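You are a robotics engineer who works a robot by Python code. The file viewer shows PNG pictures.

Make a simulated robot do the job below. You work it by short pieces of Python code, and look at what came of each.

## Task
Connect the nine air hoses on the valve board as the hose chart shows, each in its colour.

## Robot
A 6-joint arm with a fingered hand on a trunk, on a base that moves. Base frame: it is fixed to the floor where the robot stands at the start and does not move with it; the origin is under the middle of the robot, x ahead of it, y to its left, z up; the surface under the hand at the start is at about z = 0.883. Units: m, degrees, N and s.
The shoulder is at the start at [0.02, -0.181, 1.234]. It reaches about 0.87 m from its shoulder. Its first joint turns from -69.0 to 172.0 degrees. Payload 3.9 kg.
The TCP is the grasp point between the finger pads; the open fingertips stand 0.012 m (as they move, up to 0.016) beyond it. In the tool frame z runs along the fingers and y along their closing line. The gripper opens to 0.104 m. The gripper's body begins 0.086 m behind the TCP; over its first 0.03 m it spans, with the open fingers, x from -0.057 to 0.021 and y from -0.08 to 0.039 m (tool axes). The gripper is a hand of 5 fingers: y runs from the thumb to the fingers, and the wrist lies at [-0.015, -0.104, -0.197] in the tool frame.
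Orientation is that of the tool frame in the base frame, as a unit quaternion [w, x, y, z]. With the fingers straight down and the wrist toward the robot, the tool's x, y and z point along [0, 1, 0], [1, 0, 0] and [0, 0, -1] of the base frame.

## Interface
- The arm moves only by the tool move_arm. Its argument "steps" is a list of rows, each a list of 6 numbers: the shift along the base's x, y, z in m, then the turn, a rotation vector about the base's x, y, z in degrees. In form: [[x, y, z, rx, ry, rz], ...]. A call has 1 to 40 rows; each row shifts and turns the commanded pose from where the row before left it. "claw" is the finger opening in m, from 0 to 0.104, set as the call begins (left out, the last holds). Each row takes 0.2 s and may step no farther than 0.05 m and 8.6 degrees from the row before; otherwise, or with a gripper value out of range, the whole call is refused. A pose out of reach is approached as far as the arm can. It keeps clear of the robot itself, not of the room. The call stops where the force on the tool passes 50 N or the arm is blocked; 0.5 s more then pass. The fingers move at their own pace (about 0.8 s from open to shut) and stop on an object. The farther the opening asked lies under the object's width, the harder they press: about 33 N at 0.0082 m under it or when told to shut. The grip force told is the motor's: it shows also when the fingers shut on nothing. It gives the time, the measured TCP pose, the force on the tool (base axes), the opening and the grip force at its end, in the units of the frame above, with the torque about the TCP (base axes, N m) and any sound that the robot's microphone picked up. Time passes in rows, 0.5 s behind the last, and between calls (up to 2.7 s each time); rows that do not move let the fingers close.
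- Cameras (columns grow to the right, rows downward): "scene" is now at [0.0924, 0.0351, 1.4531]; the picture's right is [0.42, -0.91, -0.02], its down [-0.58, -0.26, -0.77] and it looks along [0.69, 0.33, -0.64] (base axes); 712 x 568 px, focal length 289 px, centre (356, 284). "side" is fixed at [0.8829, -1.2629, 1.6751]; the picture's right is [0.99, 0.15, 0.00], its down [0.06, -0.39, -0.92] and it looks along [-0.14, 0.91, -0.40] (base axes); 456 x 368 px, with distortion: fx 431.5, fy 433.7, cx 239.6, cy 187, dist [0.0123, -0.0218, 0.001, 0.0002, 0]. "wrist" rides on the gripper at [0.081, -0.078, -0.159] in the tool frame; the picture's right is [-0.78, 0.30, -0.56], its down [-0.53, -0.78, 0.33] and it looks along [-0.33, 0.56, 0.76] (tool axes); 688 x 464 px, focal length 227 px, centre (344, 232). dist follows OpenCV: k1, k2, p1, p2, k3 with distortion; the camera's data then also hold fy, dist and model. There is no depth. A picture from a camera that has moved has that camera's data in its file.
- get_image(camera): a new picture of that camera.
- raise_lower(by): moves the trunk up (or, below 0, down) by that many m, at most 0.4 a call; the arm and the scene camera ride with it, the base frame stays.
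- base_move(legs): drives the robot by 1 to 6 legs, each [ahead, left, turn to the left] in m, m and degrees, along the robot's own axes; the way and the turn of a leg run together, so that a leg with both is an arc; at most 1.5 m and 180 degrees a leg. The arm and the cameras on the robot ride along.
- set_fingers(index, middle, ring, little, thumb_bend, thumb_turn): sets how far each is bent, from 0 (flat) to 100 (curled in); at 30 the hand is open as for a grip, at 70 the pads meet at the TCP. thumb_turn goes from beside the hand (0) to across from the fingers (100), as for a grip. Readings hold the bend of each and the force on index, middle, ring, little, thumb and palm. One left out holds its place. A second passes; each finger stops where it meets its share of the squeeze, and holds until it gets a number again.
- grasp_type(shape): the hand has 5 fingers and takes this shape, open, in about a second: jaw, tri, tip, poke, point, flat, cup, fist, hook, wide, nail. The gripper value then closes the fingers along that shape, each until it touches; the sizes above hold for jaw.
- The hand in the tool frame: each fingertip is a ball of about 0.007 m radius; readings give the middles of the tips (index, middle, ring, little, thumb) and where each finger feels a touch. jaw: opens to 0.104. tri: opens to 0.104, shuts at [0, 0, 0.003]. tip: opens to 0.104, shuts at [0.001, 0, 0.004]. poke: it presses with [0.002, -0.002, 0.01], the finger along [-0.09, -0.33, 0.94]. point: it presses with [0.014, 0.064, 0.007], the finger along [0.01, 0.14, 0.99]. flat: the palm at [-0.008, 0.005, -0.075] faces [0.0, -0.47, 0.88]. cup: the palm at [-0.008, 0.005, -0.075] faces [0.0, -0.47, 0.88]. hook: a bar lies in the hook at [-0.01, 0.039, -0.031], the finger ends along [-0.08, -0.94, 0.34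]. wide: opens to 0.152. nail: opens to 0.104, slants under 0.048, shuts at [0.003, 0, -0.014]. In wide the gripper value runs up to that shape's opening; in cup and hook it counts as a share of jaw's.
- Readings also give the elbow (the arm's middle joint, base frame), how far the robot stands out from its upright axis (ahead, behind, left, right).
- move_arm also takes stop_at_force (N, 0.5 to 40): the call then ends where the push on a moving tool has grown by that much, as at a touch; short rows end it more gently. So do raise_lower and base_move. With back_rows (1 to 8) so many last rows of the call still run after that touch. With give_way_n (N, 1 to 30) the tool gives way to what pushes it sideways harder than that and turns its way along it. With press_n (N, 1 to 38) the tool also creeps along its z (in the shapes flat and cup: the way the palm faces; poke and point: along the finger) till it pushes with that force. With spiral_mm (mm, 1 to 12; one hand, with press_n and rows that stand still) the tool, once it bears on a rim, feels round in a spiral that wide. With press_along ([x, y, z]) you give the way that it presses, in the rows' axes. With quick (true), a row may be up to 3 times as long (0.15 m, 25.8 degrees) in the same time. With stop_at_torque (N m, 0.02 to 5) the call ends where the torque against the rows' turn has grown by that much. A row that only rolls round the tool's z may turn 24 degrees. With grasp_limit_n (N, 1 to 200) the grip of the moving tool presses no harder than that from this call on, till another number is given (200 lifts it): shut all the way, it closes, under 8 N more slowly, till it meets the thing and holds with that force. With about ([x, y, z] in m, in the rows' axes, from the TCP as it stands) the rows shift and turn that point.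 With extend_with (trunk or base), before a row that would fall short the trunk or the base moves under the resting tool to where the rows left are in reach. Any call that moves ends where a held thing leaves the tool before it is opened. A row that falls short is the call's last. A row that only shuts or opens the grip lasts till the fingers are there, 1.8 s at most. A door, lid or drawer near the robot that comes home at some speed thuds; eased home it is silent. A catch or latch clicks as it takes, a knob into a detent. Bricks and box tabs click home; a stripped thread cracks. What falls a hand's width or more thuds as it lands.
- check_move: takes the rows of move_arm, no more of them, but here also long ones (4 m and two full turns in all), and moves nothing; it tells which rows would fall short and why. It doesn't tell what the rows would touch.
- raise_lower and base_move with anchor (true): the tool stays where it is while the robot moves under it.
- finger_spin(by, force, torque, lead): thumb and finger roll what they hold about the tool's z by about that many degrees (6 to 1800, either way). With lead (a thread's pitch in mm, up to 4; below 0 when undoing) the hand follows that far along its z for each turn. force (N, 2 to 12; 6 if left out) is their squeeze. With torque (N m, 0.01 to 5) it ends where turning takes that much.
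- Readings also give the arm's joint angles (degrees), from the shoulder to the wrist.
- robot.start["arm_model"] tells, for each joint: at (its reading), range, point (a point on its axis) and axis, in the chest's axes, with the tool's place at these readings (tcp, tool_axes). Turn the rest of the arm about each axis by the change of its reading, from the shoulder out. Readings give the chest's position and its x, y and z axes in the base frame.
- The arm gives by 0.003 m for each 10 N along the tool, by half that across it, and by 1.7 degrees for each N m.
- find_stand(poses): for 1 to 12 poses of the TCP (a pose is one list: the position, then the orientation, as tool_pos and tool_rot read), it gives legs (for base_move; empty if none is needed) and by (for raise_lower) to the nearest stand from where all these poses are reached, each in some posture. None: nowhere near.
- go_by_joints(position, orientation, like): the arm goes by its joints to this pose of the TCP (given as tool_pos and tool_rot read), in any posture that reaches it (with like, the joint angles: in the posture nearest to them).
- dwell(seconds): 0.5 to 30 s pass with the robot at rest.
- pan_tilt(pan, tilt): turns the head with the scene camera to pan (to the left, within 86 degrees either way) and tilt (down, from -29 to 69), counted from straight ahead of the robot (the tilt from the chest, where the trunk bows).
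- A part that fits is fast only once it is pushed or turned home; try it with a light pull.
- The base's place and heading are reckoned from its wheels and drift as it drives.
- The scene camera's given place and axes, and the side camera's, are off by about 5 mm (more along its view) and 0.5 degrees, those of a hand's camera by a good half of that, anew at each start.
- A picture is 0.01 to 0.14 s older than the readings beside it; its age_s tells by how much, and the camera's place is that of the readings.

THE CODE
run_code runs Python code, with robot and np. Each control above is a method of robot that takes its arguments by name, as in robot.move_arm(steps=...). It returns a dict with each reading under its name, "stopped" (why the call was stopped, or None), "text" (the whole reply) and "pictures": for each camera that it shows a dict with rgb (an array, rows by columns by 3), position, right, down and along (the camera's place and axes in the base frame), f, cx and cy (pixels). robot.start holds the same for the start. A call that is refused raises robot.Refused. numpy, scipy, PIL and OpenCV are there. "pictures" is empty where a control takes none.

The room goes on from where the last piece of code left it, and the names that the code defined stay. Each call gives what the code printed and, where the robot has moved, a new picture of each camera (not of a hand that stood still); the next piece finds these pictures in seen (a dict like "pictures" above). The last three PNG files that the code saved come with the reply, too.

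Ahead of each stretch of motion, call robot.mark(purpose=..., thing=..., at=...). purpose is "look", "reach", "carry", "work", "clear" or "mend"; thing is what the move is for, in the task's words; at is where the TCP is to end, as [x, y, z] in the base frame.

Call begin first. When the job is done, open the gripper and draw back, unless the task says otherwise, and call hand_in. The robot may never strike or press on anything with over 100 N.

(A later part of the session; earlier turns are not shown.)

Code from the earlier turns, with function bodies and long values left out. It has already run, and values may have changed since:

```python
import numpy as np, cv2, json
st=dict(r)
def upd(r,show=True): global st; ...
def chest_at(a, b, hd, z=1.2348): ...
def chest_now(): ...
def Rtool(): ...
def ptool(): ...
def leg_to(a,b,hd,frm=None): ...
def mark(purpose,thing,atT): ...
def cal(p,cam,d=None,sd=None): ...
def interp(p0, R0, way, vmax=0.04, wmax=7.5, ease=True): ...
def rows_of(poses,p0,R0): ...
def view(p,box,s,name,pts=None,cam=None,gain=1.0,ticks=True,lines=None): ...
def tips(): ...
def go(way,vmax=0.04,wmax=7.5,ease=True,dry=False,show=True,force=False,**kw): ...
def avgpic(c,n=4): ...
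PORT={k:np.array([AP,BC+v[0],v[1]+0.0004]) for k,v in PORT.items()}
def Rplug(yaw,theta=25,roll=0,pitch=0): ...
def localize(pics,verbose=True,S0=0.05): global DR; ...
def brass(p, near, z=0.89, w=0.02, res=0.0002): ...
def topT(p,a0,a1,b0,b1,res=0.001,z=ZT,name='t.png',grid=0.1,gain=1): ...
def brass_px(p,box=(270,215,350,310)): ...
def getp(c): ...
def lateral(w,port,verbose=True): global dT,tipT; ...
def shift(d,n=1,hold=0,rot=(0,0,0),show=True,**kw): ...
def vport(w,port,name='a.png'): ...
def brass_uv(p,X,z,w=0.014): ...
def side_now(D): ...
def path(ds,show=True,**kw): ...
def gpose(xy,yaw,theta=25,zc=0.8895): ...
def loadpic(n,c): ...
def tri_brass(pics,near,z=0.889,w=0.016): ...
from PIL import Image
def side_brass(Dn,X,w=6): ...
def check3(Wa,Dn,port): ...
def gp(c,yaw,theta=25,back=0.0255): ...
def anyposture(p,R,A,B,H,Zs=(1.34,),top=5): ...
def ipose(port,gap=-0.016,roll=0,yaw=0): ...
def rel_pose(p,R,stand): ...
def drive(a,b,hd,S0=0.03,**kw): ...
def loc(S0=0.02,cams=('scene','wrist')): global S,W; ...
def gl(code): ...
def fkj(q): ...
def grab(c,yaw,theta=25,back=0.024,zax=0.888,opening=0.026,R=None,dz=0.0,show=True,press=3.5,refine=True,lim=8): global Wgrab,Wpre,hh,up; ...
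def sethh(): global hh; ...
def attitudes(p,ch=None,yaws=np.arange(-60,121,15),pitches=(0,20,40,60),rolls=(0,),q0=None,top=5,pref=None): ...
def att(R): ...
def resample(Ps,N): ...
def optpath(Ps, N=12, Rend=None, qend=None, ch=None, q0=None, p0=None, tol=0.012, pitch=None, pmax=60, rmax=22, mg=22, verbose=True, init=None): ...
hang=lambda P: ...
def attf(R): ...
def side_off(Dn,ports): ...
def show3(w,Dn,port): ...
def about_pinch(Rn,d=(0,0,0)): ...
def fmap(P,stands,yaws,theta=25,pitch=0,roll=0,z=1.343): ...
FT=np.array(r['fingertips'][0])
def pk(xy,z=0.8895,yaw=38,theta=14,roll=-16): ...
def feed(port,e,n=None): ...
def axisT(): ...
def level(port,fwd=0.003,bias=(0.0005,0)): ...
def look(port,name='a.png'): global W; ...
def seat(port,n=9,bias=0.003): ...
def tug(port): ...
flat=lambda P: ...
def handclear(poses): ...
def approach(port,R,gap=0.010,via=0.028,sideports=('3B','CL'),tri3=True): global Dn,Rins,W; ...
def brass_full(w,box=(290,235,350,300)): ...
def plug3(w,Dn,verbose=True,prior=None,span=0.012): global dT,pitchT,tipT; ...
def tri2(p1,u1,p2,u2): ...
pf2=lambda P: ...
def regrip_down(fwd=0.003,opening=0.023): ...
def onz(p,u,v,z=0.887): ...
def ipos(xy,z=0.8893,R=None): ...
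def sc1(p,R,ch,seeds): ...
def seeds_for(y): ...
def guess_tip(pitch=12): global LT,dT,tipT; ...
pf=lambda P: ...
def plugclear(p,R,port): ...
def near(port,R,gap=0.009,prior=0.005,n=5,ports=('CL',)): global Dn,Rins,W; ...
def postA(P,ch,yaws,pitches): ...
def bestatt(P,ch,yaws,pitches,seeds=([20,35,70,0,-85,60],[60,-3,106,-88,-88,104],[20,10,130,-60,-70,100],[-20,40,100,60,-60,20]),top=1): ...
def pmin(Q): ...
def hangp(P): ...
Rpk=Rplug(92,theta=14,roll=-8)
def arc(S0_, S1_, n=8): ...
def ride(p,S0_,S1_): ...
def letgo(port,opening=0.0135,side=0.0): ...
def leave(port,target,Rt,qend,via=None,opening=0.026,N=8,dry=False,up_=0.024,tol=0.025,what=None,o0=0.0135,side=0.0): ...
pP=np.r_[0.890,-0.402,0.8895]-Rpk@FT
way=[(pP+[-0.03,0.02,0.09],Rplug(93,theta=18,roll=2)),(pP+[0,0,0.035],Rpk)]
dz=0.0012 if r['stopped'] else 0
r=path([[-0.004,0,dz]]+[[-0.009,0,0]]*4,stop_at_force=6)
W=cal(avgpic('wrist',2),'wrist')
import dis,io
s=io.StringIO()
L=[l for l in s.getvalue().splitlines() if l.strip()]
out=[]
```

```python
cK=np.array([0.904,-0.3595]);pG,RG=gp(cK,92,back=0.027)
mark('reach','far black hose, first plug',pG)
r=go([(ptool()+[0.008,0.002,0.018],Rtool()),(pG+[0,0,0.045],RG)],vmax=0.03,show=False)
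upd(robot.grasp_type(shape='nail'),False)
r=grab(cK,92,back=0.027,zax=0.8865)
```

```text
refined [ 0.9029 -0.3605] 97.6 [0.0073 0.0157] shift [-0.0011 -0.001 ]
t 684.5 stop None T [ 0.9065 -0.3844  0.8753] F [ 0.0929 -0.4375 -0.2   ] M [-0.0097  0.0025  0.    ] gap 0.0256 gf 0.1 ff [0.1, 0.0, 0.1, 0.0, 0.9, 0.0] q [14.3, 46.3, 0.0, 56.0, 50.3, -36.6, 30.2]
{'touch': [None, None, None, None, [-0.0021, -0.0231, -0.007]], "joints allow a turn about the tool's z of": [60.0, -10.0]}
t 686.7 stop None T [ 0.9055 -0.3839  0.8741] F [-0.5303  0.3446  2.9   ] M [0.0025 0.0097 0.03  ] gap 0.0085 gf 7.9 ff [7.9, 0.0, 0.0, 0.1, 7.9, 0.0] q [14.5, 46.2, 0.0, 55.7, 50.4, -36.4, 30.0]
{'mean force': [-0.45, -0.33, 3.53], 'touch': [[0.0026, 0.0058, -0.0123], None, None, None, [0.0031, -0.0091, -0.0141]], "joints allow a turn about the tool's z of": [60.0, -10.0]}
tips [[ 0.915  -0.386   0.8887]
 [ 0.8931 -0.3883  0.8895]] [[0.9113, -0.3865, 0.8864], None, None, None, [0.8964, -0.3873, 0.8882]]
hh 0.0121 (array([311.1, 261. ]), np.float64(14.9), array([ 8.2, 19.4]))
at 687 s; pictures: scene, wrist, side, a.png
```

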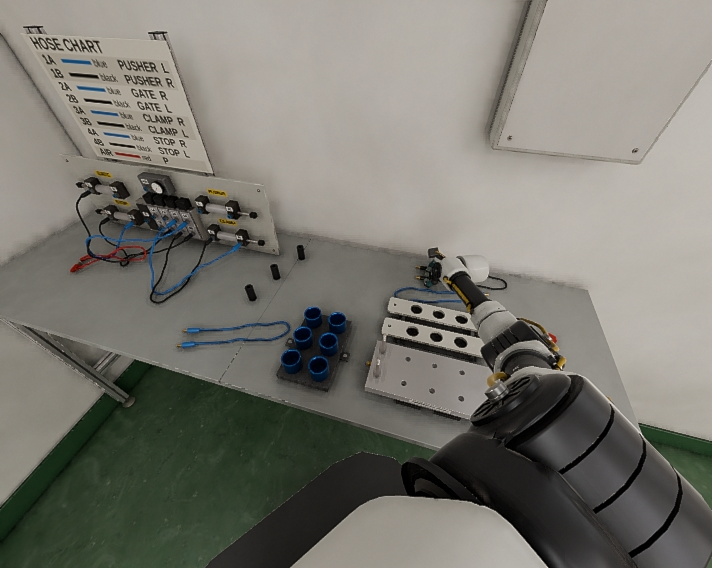

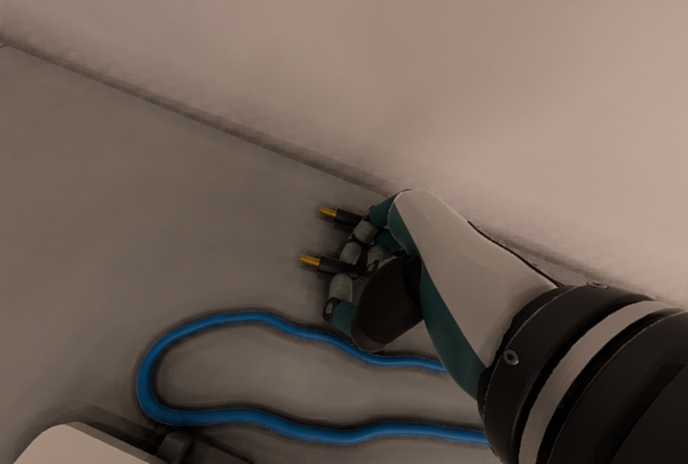

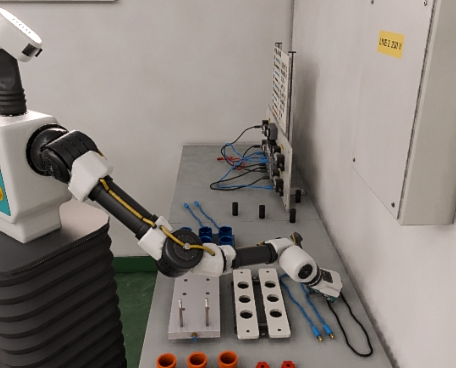

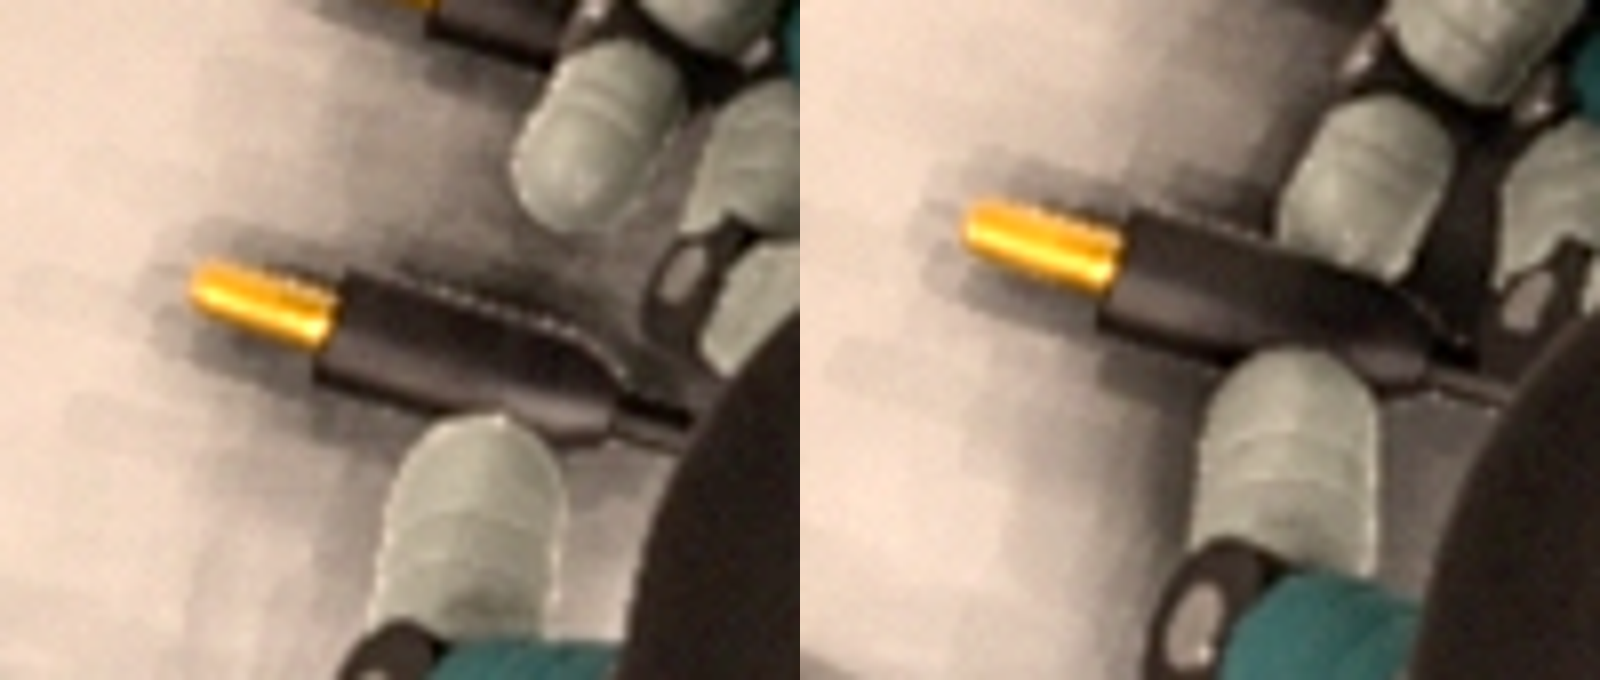

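```python
SL=(0.10,0.45,25);chL=chest_at(*SL,1.343)
pHi=np.array([0.53,0.70,1.56]);print(bestatt(pHi,chL,range(120,181,15),(60,70,80,90),top=4))
RHi=Rplug(150,pitch=78);sH,qH=sc1(pHi,RHi,chL,[[60,0,100,93,-81,70]]);print(sH,qH)
pH0,RH0=rel_pose(pHi,RHi,SL);print(pH0)
p0=ptool()
wayL,QL=optpath([p0+[0,0,0.03],(0.885,-0.38,1.05),(0.84,-0.28,1.22),(0.80,-0.19,1.42),(0.72,-0.12,1.56),pH0],N=18,Rend=RH0,qend=qH,pitch=hangp,tol=0.02,verbose=True)
go(wayL,dry=True)
pI,RI=ipose('PR',gap=0.035);sI,qI=sc1(pI,RI,chL,seeds_for(0));print(sI,qI)
def hang2(P): return np.clip((P[2]-1.03)/0.22,0,1)*70
wayD,QD=optpath([(0.53,0.69,1.43),(0.52,0.55,1.28),(0.58,0.43,1.17),(0.69,0.33,1.10),pI],N=18,ch=chL,q0=qH,p0=pHi,Rend=RI,qend=qI,pitch=hang2,tol=0.02,verbose=True)
```

```text
[(22, 150, 60, [77, -1, 86, 86, -93, 70]), (22, 150, 60, [77, -1, 86, 86, -93, 70]), (22, 150, 60, [77, -1, 86, 86, -93, 70]), (22, 150, 60, [77, -1, 86, 86, -93, 70])]
21.03024202877232 [ 67.0071  -1.9698  94.2369  88.8448 -79.3888  78.9363]
[0.3945 0.0636 1.56  ]
[ 0.907 -0.384  0.936] [95  6  7] [ 17  53  58  65 -48  27] off 0.007 clr 0.28
[ 0.899 -0.379  1.   ] [99 13 12] [ 20  60  59  80 -57  25] off 0.008 clr 0.3
[ 0.886 -0.366  1.062] [105  23  15] [ 23  64  58  93 -65  23] off 0.008 clr 0.32
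[ 0.87  -0.338  1.119] [112  34  15] [ 27  66  58 103 -70  24] off 0.004 clr 0.33
[ 0.854 -0.307  1.172] [119  46  15] [ 32  65  57 112 -74  26] off 0.002 clr 0.33
[ 0.841 -0.276  1.226] [125  56  13] [ 38  64  57 117 -77  29] off 0.002 clr 0.32
[ 0.829 -0.249  1.283] [130  64  10] [ 44  61  58 120 -78  33] off 0.003 clr 0.32
[ 0.818 -0.225  1.34 ] [133  68   7] [ 50  59  59 120 -78  37] off 0.002 clr 0.32
[ 0.804 -0.2    1.397] [135  70   3] [ 56  56  62 118 -78  42] off 0.001 clr 0.32
[ 0.783 -0.175  1.451] [137  71   0] [ 62  52  65 115 -77  46] off 0.0 clr 0.31
[ 0.754 -0.15   1.502] [140  72  -4] [ 68  48  68 111 -76  51] off 0.002 clr 0.31
[ 0.719 -0.127  1.546] [143  72  -6] [ 72  44  72 108 -76  55] off 0.009 clr 0.31
[ 0.672 -0.094  1.56 ] [148  71  -6] [ 73  38  76 106 -78  59] off 0.001 clr 0.3
[ 0.618 -0.06   1.561] [154  70  -5] [ 73  32  80 103 -79  63] off 0.002 clr 0.28
[ 0.562 -0.028  1.561] [161  69  -4] [ 73  25  84 101 -81  67] off 0.002 clr 0.26
[0.506 0.003 1.56 ] [166  70  -3] [ 72  17  87  97 -81  70] off 0.002 clr 0.24
[0.45  0.034 1.56 ] [171  73  -2] [ 71   8  89  93 -81  73] off 0.002 clr 0.22
[0.395 0.064 1.56 ] [176  78   0] [ 69  -2  90  89 -80  77] off 0.0 clr 0.19
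rows 30 err 0.0 qmin [ 15.  -2.  56.  54. -81.  23.] qmax [ 73.  66.  90. 120. -39.  77.] qend [ 69.  -2.  90.  89. -80.  77.] step 9.0 elbow minz 1.133 wrist max a,b 0.875 -0.054
    hand a<=0.973 (end 0.494) z>=0.896 b<=0.122 | cam a<=0.898
14.64895465220006 [  32.488    14.6606   78.3281  -30.7413 -100.351   107.7275]
[0.53  0.697 1.515] [149  75  -1] [ 61  -1  98  89 -81  74] off 0.0 clr 0.16
[0.53  0.691 1.47 ] [148  73  -2] [ 55   0 101  89 -81  70] off 0.002 clr 0.14
[0.53  0.678 1.428] [147  73  -2] [ 49   2 105  91 -80  67] off 0.009 clr 0.13
[0.528 0.654 1.394] [145  72  -3] [ 42   7 110  94 -78  64] off 0.002 clr 0.12
[0.526 0.624 1.361] [143  72  -2] [ 36  14 115  98 -74  63] off 0.002 clr 0.13
[0.523 0.594 1.328] [141  71   1] [ 29  22 119 101 -70  63] off 0.001 clr 0.15
[0.523 0.566 1.296] [137  69   5] [ 23  31 123 104 -65  63] off 0.003 clr 0.19
[0.531 0.54  1.265] [133  65  10] [ 18  41 125 105 -61  64] off 0.006 clr 0.22
[0.546 0.513 1.236] [126  57  14] [ 13  50 127 101 -57  66] off 0.011 clr 0.25
[0.564 0.486 1.207] [118  47  15] [ 10  57 128  95 -56  68] off 0.016 clr 0.27
[0.585 0.458 1.18 ] [110  36  16] [  7  61 129  84 -58  71] off 0.021 clr 0.28
[0.611 0.43  1.154] [99 26 15] [  5  62 130  72 -62  77] off 0.021 clr 0.28
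[0.64  0.401 1.134] [87 19 13] [  3  58 130  57 -68  83] off 0.019 clr 0.27
[0.669 0.37  1.116] [73 15 11] [  3  51 128  40 -75  89] off 0.016 clr 0.25
[0.7   0.337 1.099] [57 14  9] [  6  41 124  23 -83  94] off 0.013 clr 0.22
[0.734 0.303 1.078] [38 13 10] [ 12  30 115   6 -90  99] off 0.014 clr 0.18
[0.766 0.272 1.055] [18  8  8] [ 21  21  99 -12 -95 103] off 0.017 clr 0.14
[0.782 0.251 1.041] [0 0 0] [  32   15   78  -31 -100  108] off 0.0 clr 0.12
at 687 s; pictures: scene, wrist, side
```

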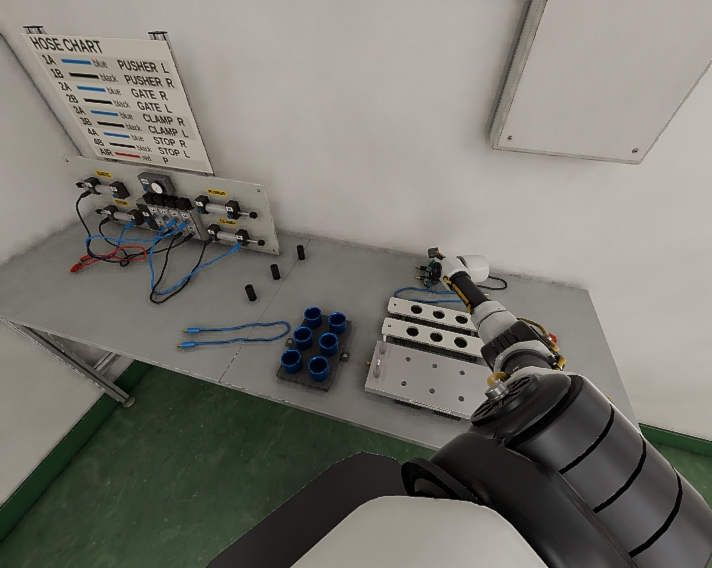

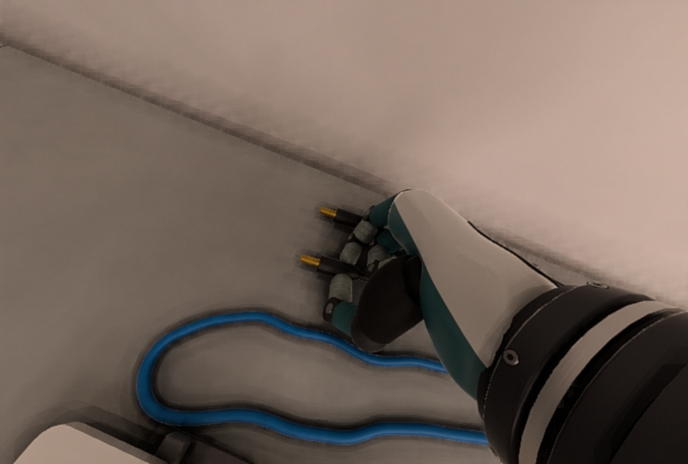

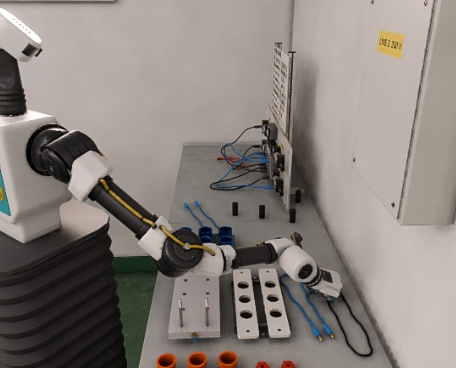

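```python
cp,C=chest_now()
for q in QL[:11]:
    p,R,pts,axs=fkj(q);P=pts@C.T+cp;ax=axs@C.T
    X=[P[4],P[5],P[4]+(P[4]-P[5])*1.0,P[2]]
    print([ (x.round(2).tolist(),round(float(np.linalg.norm(np.maximum([0.93-x[0],x[1]+0.43,1.305-x[2]],0))),3)) for x in X[:3]])
```

```text
[([0.83, -0.5, 1.11], 0.22), ([0.86, -0.48, 1.07], 0.249), ([0.8, -0.53, 1.15], 0.2)]
[([0.85, -0.52, 1.16], 0.163), ([0.87, -0.49, 1.12], 0.192), ([0.83, -0.55, 1.2], 0.143)]
[([0.86, -0.53, 1.21], 0.121), ([0.88, -0.5, 1.17], 0.146), ([0.85, -0.57, 1.24], 0.105)]
[([0.87, -0.53, 1.23], 0.097), ([0.88, -0.49, 1.2], 0.117), ([0.86, -0.58, 1.26], 0.085)]
[([0.87, -0.52, 1.25], 0.083), ([0.87, -0.47, 1.23], 0.097), ([0.87, -0.57, 1.27], 0.073)]
[([0.87, -0.49, 1.27], 0.069), ([0.87, -0.44, 1.25], 0.078), ([0.87, -0.55, 1.28], 0.062)]
[([0.88, -0.47, 1.29], 0.056), ([0.87, -0.41, 1.28], 0.063), ([0.88, -0.52, 1.3], 0.052)]
[([0.87, -0.44, 1.33], 0.056), ([0.87, -0.39, 1.33], 0.076), ([0.88, -0.5, 1.33], 0.05)]
[([0.87, -0.41, 1.37], 0.064), ([0.86, -0.36, 1.37], 0.1), ([0.88, -0.47, 1.37], 0.054)]
[([0.86, -0.38, 1.41], 0.088), ([0.85, -0.33, 1.42], 0.131), ([0.87, -0.44, 1.41], 0.065)]
[([0.84, -0.35, 1.46], 0.12), ([0.82, -0.3, 1.47], 0.167), ([0.85, -0.41, 1.45], 0.084)]
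at 687 s; pictures: none, as the robot has not moved
```

```python
wayL,QL=optpath([p0+[0,0,0.03],(0.88,-0.36,1.04),(0.82,-0.23,1.20),(0.785,-0.14,1.38),(0.765,-0.11,1.53),(0.68,-0.06,1.57),pH0],N=18,Rend=RH0,qend=qH,pitch=hangp,tol=0.015,verbose=False)
dm=9
for q in QL:
    p,R,pts,axs=fkj(q);P=pts@C.T+cp
    dm=min([dm]+[np.linalg.norm(np.maximum([0.93-x[0],x[1]+0.43,1.305-x[2]],0)) for x in (P[4],P[5],2*P[4]-P[5])])
print('box',dm,pmin(QL))
wayL=[(p0+[0,0,0.012],Rtool(),0.008)]+wayL
if dm>0.095 and go(wayL,dry=True):
    mark('carry','far black hose',pH0)
    poses=interp(ptool(),Rtool(),wayL,vmax=0.035,wmax=7);rows=rows_of(poses,ptool(),Rtool());print(len(rows))
    r=upd(robot.move_arm(steps=rows[:40]))
    if len(rows)>40 and not r['stopped']: r=upd(robot.move_arm(steps=rows[40:]))
    W=getp('wrist');print(brass_px(W,(290,235,350,300)))
```

```text
box 0.06821775935758556 20.96755421947329
at 687 s; pictures: none, as the robot has not moved
```

```python
def boxd(Q):
    out=[]
    for q in Q:
        p,R,pts,axs=fkj(q);P=pts@C.T+cp
        out.append(min([np.linalg.norm(np.maximum([0.93-x[0],x[1]+0.43,1.305-x[2]],0)) for x in (P[4],P[5],2*P[4]-P[5])]))
    return np.round(out,3)
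wayL,QL=optpath([p0+[0,0,0.03],(0.87,-0.36,1.03),(0.79,-0.24,1.17),(0.76,-0.15,1.36),(0.755,-0.11,1.53),(0.68,-0.06,1.57),pH0],N=18,Rend=RH0,qend=qH,pitch=hangp,tol=0.012,verbose=True)
print(boxd(QL))
```

```text
[ 0.899 -0.377  0.937] [96  5  6] [ 15  54  61  65 -48  27] off 0.004 clr 0.28
[ 0.882 -0.364  0.998] [103  12  12] [ 17  60  64  79 -58  25] off 0.004 clr 0.3
[ 0.859 -0.339  1.052] [111  20  15] [ 19  64  66  91 -65  24] off 0.003 clr 0.32
[ 0.832 -0.302  1.098] [119  31  15] [ 23  64  67 101 -70  24] off 0.001 clr 0.32
[ 0.806 -0.264  1.142] [126  41  15] [ 27  62  68 109 -73  26] off 0.001 clr 0.32
[ 0.788 -0.229  1.192] [133  51  13] [ 32  60  68 115 -76  29] off 0.001 clr 0.31
[ 0.778 -0.201  1.249] [137  60  11] [ 38  58  68 118 -77  34] off 0.001 clr 0.3
[ 0.769 -0.174  1.307] [140  65   7] [ 45  54  68 119 -77  38] off 0.001 clr 0.3
[ 0.761 -0.149  1.365] [141  68   4] [ 52  51  69 116 -76  43] off 0.001 clr 0.29
[ 0.759 -0.133  1.428] [140  70   0] [ 59  48  70 112 -75  47] off 0.002 clr 0.3
[ 0.755 -0.12   1.49 ] [138  71  -3] [ 66  45  70 107 -73  51] off 0.001 clr 0.3
[ 0.734 -0.099  1.538] [138  73  -6] [ 71  41  72 102 -72  55] off 0.003 clr 0.3
[ 0.687 -0.068  1.564] [143  72  -7] [ 74  35  75  99 -73  59] off 0.003 clr 0.29
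[ 0.631 -0.038  1.569] [149  71  -6] [ 74  29  79  97 -76  63] off 0.001 clr 0.28
[ 0.572 -0.012  1.567] [156  70  -5] [ 73  23  84  96 -78  66] off 0.001 clr 0.26
[0.513 0.013 1.564] [163  70  -4] [ 72  16  87  94 -80  70] off 0.001 clr 0.24
[0.454 0.039 1.562] [169  73  -2] [ 71   7  89  92 -80  73] off 0.001 clr 0.22
[0.395 0.064 1.56 ] [176  78   0] [ 69  -2  90  89 -80  77] off 0.0 clr 0.19
[0.2   0.146 0.114 0.099 0.092 0.084 0.072 0.067 0.074 0.086 0.103 0.131 0.175 0.224 0.277 0.334 0.397 0.463]
at 687 s; pictures: none, as the robot has not moved
```

```python
S=getp('scene')
view(S,(440,0,712,220),4,'a.png',lines=[((0.93,-0.43,1.305),(0.93,-0.755,1.305)),((0.93,-0.43,1.305),(0.93,-0.43,1.8)),((0.93,-0.43,1.305),(1.02,-0.43,1.305))])
wayL,QL=optpath([p0+[0,0,0.03],(0.875,-0.35,1.02),(0.81,-0.20,1.14),(0.785,-0.08,1.32),(0.775,-0.05,1.52),(0.69,-0.02,1.57),pH0],N=18,Rend=RH0,qend=qH,pitch=hangp,tol=0.012,verbose=True)
print(boxd(QL))
```

```text
[ 0.9   -0.373  0.938] [95  5  5] [ 14  53  63  63 -47  30] off 0.004 clr 0.28
[ 0.885 -0.353  0.998] [101  11  10] [ 15  59  68  74 -55  31] off 0.006 clr 0.3
[ 0.863 -0.315  1.046] [106  19  13] [ 17  61  71  84 -60  32] off 0.003 clr 0.31
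[ 0.839 -0.268  1.086] [112  29  14] [ 21  60  74  91 -62  34] off 0.0 clr 0.31
[ 0.819 -0.22   1.125] [118  39  14] [ 25  58  75  97 -63  36] off 0.001 clr 0.3
[ 0.806 -0.178  1.173] [122  48  12] [ 31  54  75 100 -64  39] off 0.001 clr 0.29
[ 0.798 -0.14   1.227] [125  57  10] [ 37  51  75 102 -64  42] off 0.002 clr 0.28
[ 0.79  -0.105  1.282] [127  64   8] [ 43  46  74 101 -63  46] off 0.0 clr 0.27
[ 0.784 -0.078  1.34 ] [129  68   5] [ 50  43  74  99 -63  49] off 0.001 clr 0.26
[ 0.782 -0.066  1.405] [128  70   1] [ 57  40  73  95 -63  52] off 0.002 clr 0.27
[ 0.778 -0.058  1.47 ] [127  72  -2] [ 64  38  73  91 -63  55] off 0.0 clr 0.27
[ 0.758 -0.048  1.525] [128  73  -5] [ 70  35  73  87 -64  58] off 0.006 clr 0.28
[ 0.708 -0.028  1.558] [134  73  -7] [ 73  30  76  86 -67  61] off 0.002 clr 0.28
[ 0.648 -0.008  1.569] [141  71  -7] [ 73  26  80  86 -71  64] off 0.0 clr 0.27
[0.585 0.011 1.567] [150  70  -6] [ 73  20  84  87 -75  67] off 0.001 clr 0.25
[0.521 0.029 1.565] [158  71  -4] [ 72  14  87  88 -78  70] off 0.001 clr 0.24
[0.458 0.047 1.562] [167  73  -2] [ 71   7  89  89 -79  73] off 0.001 clr 0.22
[0.395 0.064 1.56 ] [176  78   0] [ 69  -2  90  89 -80  77] off 0.0 clr 0.19
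[0.205 0.154 0.13  0.122 0.12  0.114 0.108 0.114 0.13  0.142 0.154 0.173 0.208 0.246 0.29  0.341 0.399 0.463]
at 687 s; pictures: a.png
```

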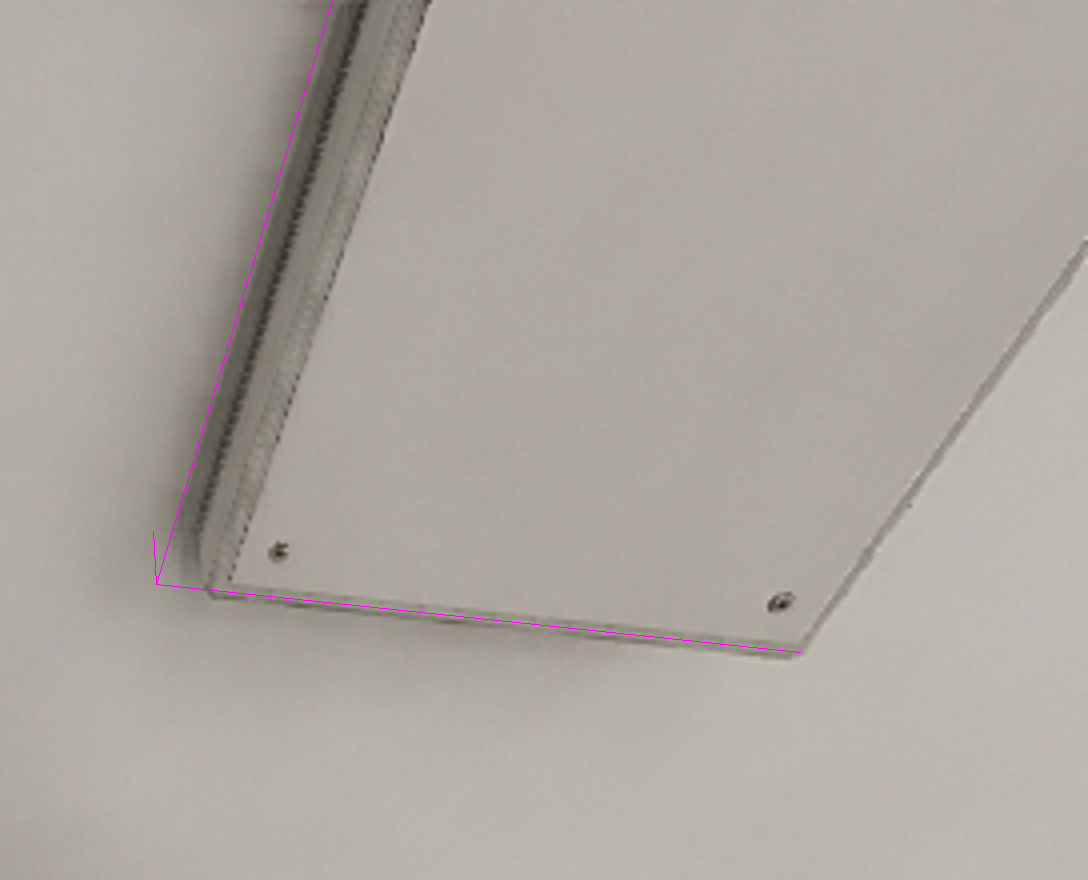

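```python
wayL,QL=optpath([p0+[0,0,0.03],(0.875,-0.355,1.02),(0.805,-0.22,1.15),(0.78,-0.125,1.33),(0.77,-0.10,1.53),(0.69,-0.06,1.575),pH0],N=18,Rend=RH0,qend=qH,pitch=hangp,tol=0.012,verbose=False)
print(boxd(QL),pmin(QL))
wayL=[(p0+[0,0,0.012],Rtool(),0.008)]+wayL
if go(wayL,dry=True):
    mark('carry','far black hose',pH0)
    poses=interp(ptool(),Rtool(),wayL,vmax=0.035,wmax=7);rows=rows_of(poses,ptool(),Rtool());print(len(rows))
    r=upd(robot.move_arm(steps=rows[:40]))
    if len(rows)>40 and not r['stopped']: r=upd(robot.move_arm(steps=rows[40:]))
    W=getp('wrist');print(brass_px(W,(290,235,350,300)))
```

```text
[0.203 0.151 0.124 0.113 0.108 0.099 0.09  0.089 0.097 0.107 0.12  0.143 0.182 0.227 0.277 0.333 0.396 0.463] 20.96761667588325
rows 32 err 0.0 qmin [ 14.  -2.  56.  50. -80.  29.] qmax [ 73.  62.  91. 110. -37.  77.] qend [ 69.  -2.  90.  89. -80.  77.] step 9.0 elbow minz 1.126 wrist max a,b 0.84 -0.054
    hand a<=0.968 (end 0.494) z>=0.887 b<=0.122 | cam a<=0.858
36
t 694.6 stop None T [0.3951 0.0654 1.559 ] F [ 0.0755  0.2903 -0.7   ] M [ 0.0046 -0.0219  0.    ] gap 0.0094 gf 3.2 ff [2.6, 0.1, 0.0, 0.0, 2.6, 0.0] q [68.9, -2.0, 0.0, 90.9, 89.2, -79.8, 77.7]
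{'touch': [[0.0028, 0.0066, -0.0128], None, None, None, [0.0018, -0.0075, -0.0138]], "joints allow a turn about the tool's z of": [60.0, -100.0]}
(array([313.3, 260.4]), np.float64(20.4), array([ 5.1, 19.5]))
at 696 s; pictures: scene, wrist, side
```

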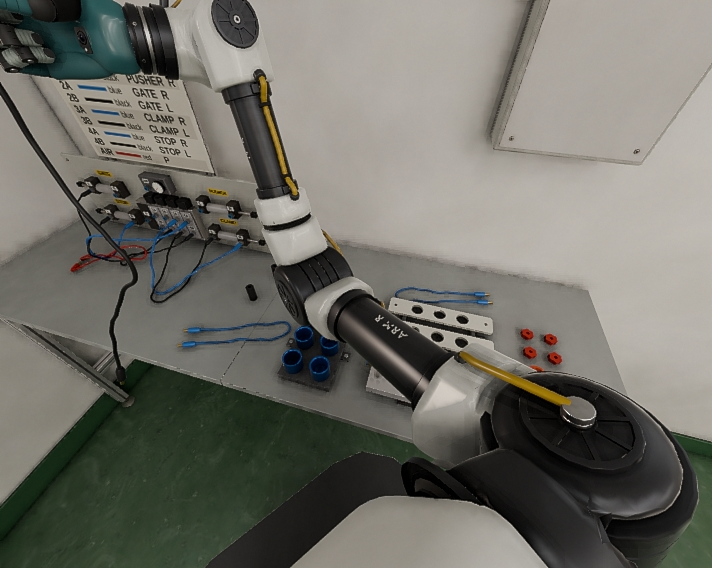

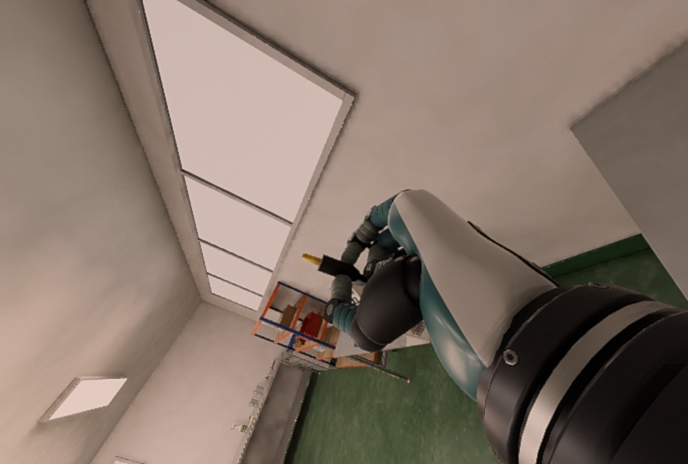

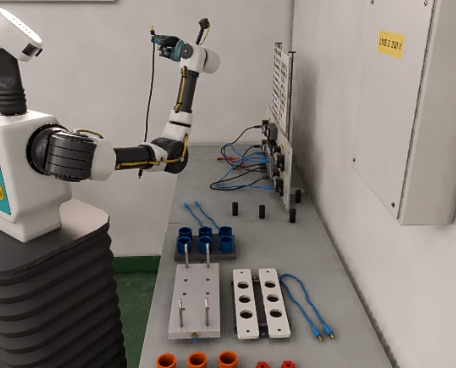

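```python
mark('carry','far black hose',pHi)
r=upd(robot.base_move(legs=[leg_to(*SL)]))
S=getp('scene');W=getp('wrist');print(brass_px(W,(290,235,350,300)));localize([S],S0=0.05)
D=side_now(robot.get_image(camera='side')['pictures']['side'])
view(D,(130,0,330,230),4,'a.png',gain=1.3);print(ptool())
```

```text
t 701.2 stop None T [0.5369 0.7078 1.5601] F [-1.0685 -0.1354  0.1   ] M [-0.0215  0.0366 -0.02  ] gap 0.0094 gf 3.6 ff [3.2, 0.0, 0.0, 0.0, 3.2, 0.0] q [69.1, -2.0, 0.0, 90.6, 89.2, -79.8, 77.5]
{'touch': [[0.0032, 0.0057, -0.0136], None, None, None, [0.0026, -0.0087, -0.0145]]}
(array([313.3, 259.9]), np.float64(23.0), array([ 5.4, 20.1]))
drift [-11.5  -4.9] -2.11 n 17 rms 0.13 base [ 0.107  0.46  24.789]
[0.5396 0.7121 1.5601]
at 704 s; pictures: scene, wrist, side, a.png
```

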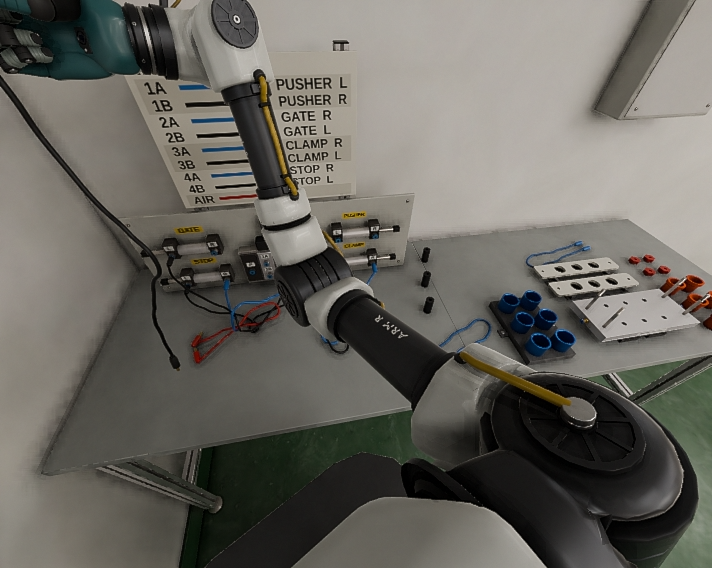

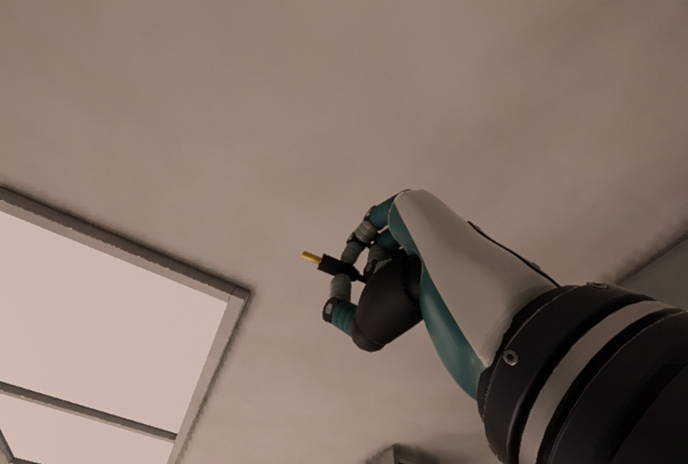

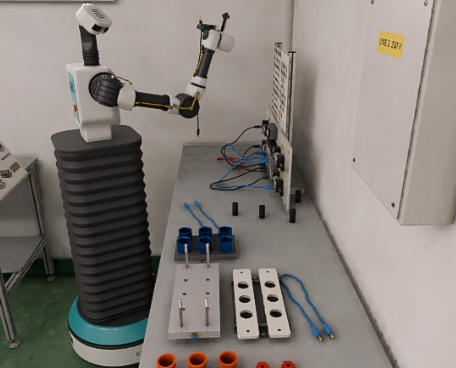

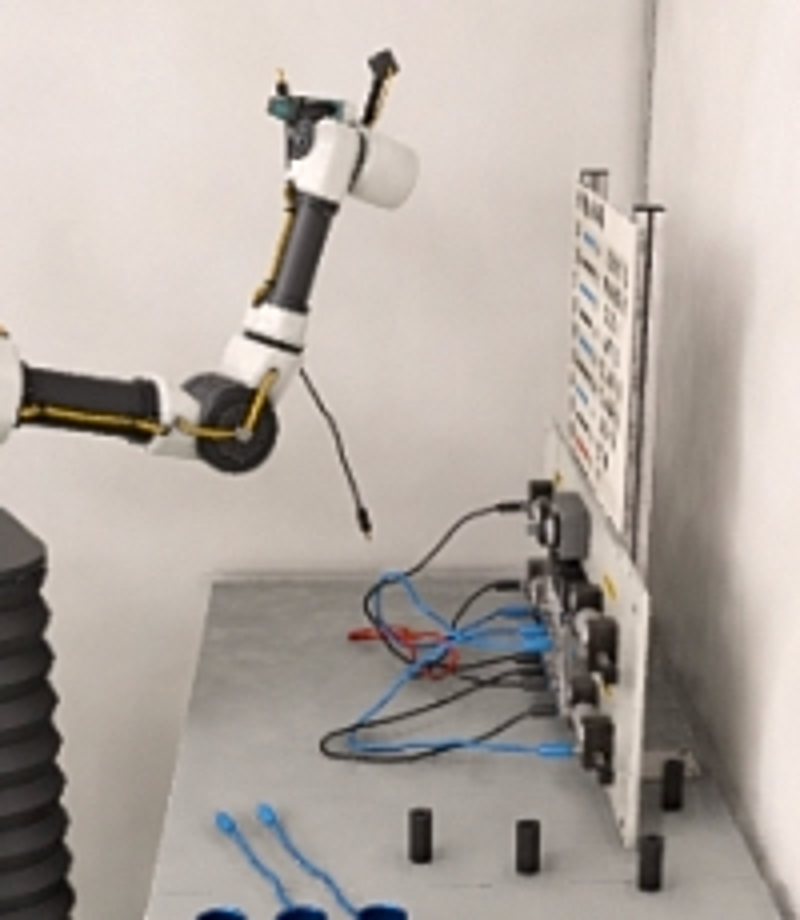

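```python
upd(robot.dwell(seconds=2),False)
ims=[];Ds=[]
for k in range(4):
    rr=robot.get_image(camera='side');Dk=side_now(rr['pictures']['side']);Ds.append(Dk);ims.append(view(Dk,(170,60,260,170),4,None,gain=1.2));print(rr.get('time_s'))
S=getp('scene');ims2=view(S,(60,200,300,420),2,None,gain=1.3)
Image.fromarray(np.hstack(ims+[ims2])).save('a.png')
W=getp('wrist');print(brass_px(W,(290,235,350,300)),st['finger forces'],st['touch'])
```

```text
None
None
None
None
(array([312.8, 260.1]), np.float64(23.3), array([ 5.5, 20. ])) [3.4, 0.1, 0.0, 0.0, 3.4, 0.0] [[0.0031, 0.0053, -0.0131], None, None, None, [0.003, -0.0081, -0.0141]]
at 713 s; pictures: scene, wrist, side, a.png
```

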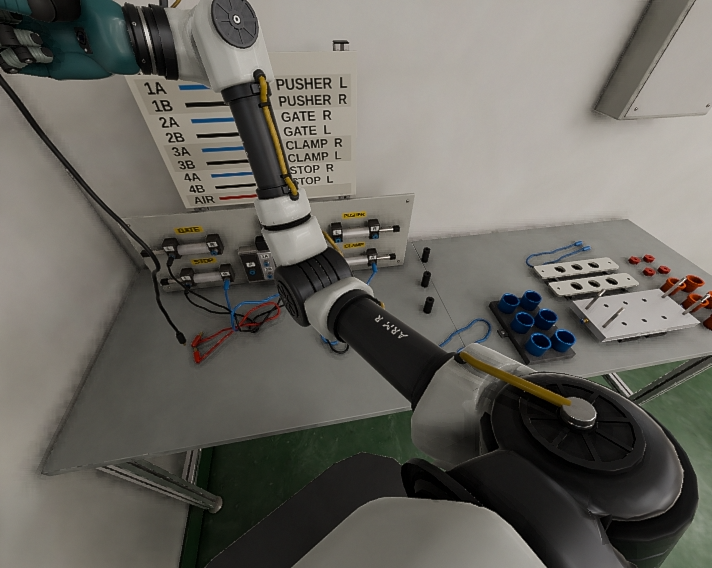

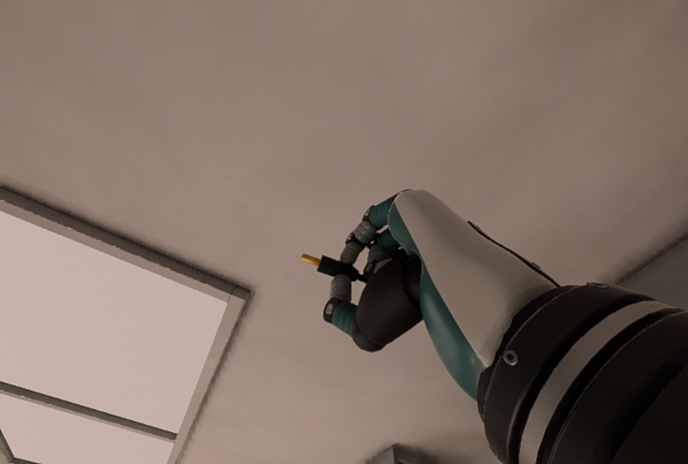

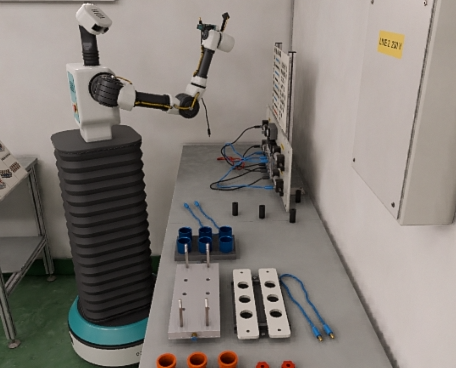

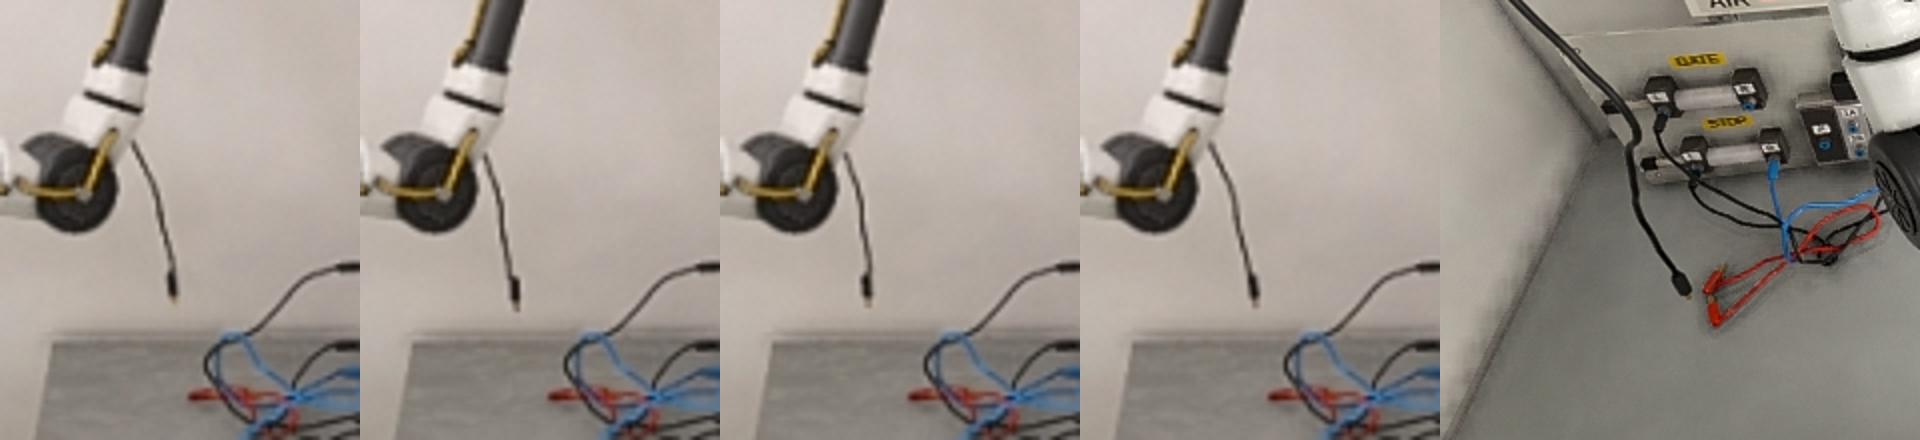

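```python
print(tri2(Ds[-1],(211,136),S,(185,348)))
pI,RI=ipose('PR',gap=0.04,roll=2);sI,qI=sc1(pI,RI,chest_now(),seeds_for(0));print(sI,qI)
wayD,QD=optpath([(0.495,0.72,1.43),(0.50,0.57,1.28),(0.57,0.44,1.165),(0.69,0.33,1.085),pI],N=18,Rend=RI,qend=qI,pitch=hang2,tol=0.02,verbose=True)
good=go(wayD,dry=True)
```

```text
(array([0.5772, 0.7395, 1.0192]), np.float64(0.016909333052743104))
13.237512483109626 [  31.6851   16.4794   81.0389  -27.2552 -101.7625  107.7698]
[0.523 0.714 1.516] [152  74  -1] [ 64  -3  94  90 -83  73] off 0.002 clr 0.17
[0.51  0.713 1.472] [154  72  -2] [ 58  -4  98  91 -85  68] off 0.005 clr 0.15
[0.5   0.705 1.43 ] [155  72  -3] [ 51  -3 101  93 -86  65] off 0.014 clr 0.12
[0.497 0.682 1.395] [154  72  -3] [ 45   1 106  97 -84  62] off 0.003 clr 0.11
[0.497 0.651 1.362] [152  72  -3] [ 39   7 111 101 -82  61] off 0.001 clr 0.11
[0.499 0.618 1.329] [150  71  -1] [ 33  15 115 105 -78  60] off 0.001 clr 0.13
[0.502 0.586 1.296] [146  69   3] [ 27  25 119 108 -73  59] off 0.002 clr 0.16
[0.511 0.557 1.265] [141  66   8] [ 21  35 122 109 -69  60] off 0.004 clr 0.2
[0.528 0.528 1.235] [134  59  13] [ 17  45 124 106 -65  60] off 0.008 clr 0.23
[0.547 0.5   1.206] [125  48  15] [ 13  53 126 100 -63  62] off 0.012 clr 0.26
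[0.569 0.471 1.179] [116  36  16] [ 10  59 128  90 -63  65] off 0.017 clr 0.28
[0.596 0.441 1.153] [106  25  16] [  8  60 129  78 -66  70] off 0.019 clr 0.28
[0.625 0.411 1.129] [93 17 15] [  6  58 129  63 -71  76] off 0.017 clr 0.27
[0.657 0.381 1.11 ] [79 12 12] [  5  52 128  47 -77  83] off 0.015 clr 0.26
[0.69  0.347 1.091] [62 11 11] [  6  43 124  30 -84  90] off 0.013 clr 0.23
[0.726 0.311 1.072] [42 10 11] [ 11  33 116  11 -91  96] off 0.015 clr 0.2
[0.76  0.276 1.052] [20  6  9] [ 21  24 101  -8 -96 102] off 0.018 clr 0.15
[0.777 0.251 1.041] [0 0 2] [  32   16   81  -27 -102  108] off 0.0 clr 0.13
rows 32 err 0.0 qmin [   5.   -3.   81.  -27. -102.   59.] qmax [ 67.  61. 129. 109. -63. 108.] qend [  32.   16.   81.  -27. -102.  108.] step 9.0 elbow minz 1.067 wrist max a,b 0.679 0.532
    hand a<=0.782 (end 0.782) z>=1.050 b<=0.746 | cam a<=0.798
at 713 s; pictures: scene, wrist, side
```

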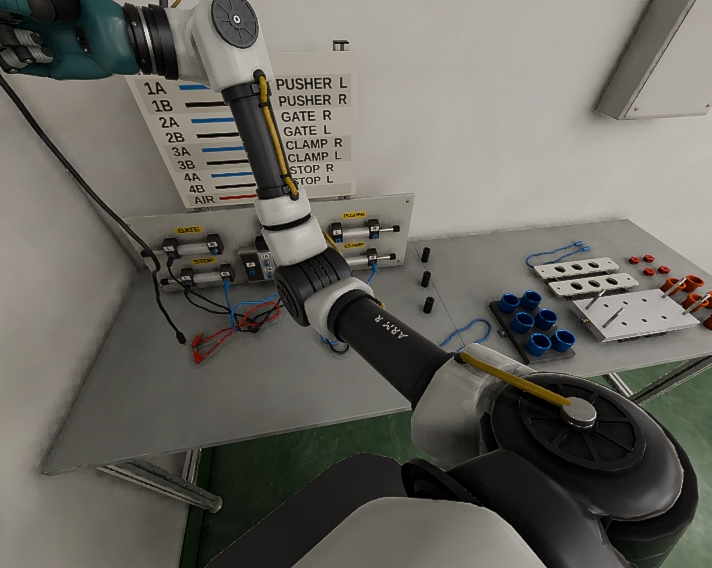

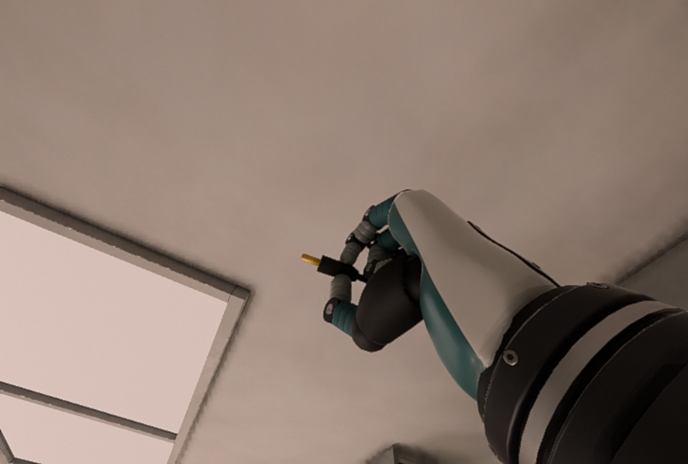

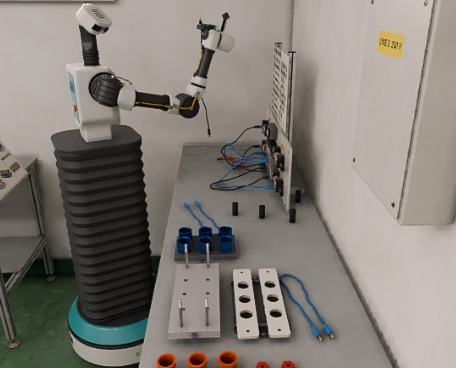

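```python
mark('carry','black hose plug to PUSHER R',ipose('PR')[0])
r=go(wayD,vmax=0.038,wmax=7.5)
W=getp('wrist');print(brass_px(W,(290,235,350,300)))
Dn=side_now(avgpic('side',4));sethh();x=plug3(W,Dn);print(((x-PORT['PR'])*1000).round(1),side_off(Dn,('PL','CR')));show3(W,Dn,'PR')
```

```text
rows 32 err 0.0 qmin [   5.   -3.   81.  -27. -102.   59.] qmax [ 67.  61. 129. 109. -63. 108.] qend [  32.   16.   81.  -27. -102.  108.] step 9.0 elbow minz 1.067 wrist max a,b 0.679 0.532
    hand a<=0.782 (end 0.782) z>=1.050 b<=0.746 | cam a<=0.798
t 719.5 stop None T [0.7766 0.2527 1.0404] F [ 0.8701 -0.6348 -0.3   ] M [-0.0171 -0.0266  0.    ] gap 0.0074 gf 3.6 ff [3.4, 0.1, 0.1, 0.0, 3.4, 0.1] q [31.8, 15.9, 0.0, 81.6, -27.7, -102.5, 107.6]
{'touch': [[0.002, 0.0052, -0.0098], None, None, None, [0.002, -0.008, -0.012]], "joints allow a turn about the tool's z of": [30.0, -230.0]}
(array([316.6, 255.3]), np.float64(30.5), array([ 7.6, 20.9]))
brass(tool) [ 0.0262  0.0011 -0.0036] L 0.0253 q 17.4 in-hand pitch 7.1 world yaw,pitch [-7.1  6.5]
[-36.8  -4.4   6.6] [-0.15  1.11]
at 720 s; pictures: scene, wrist, side, a.png
```

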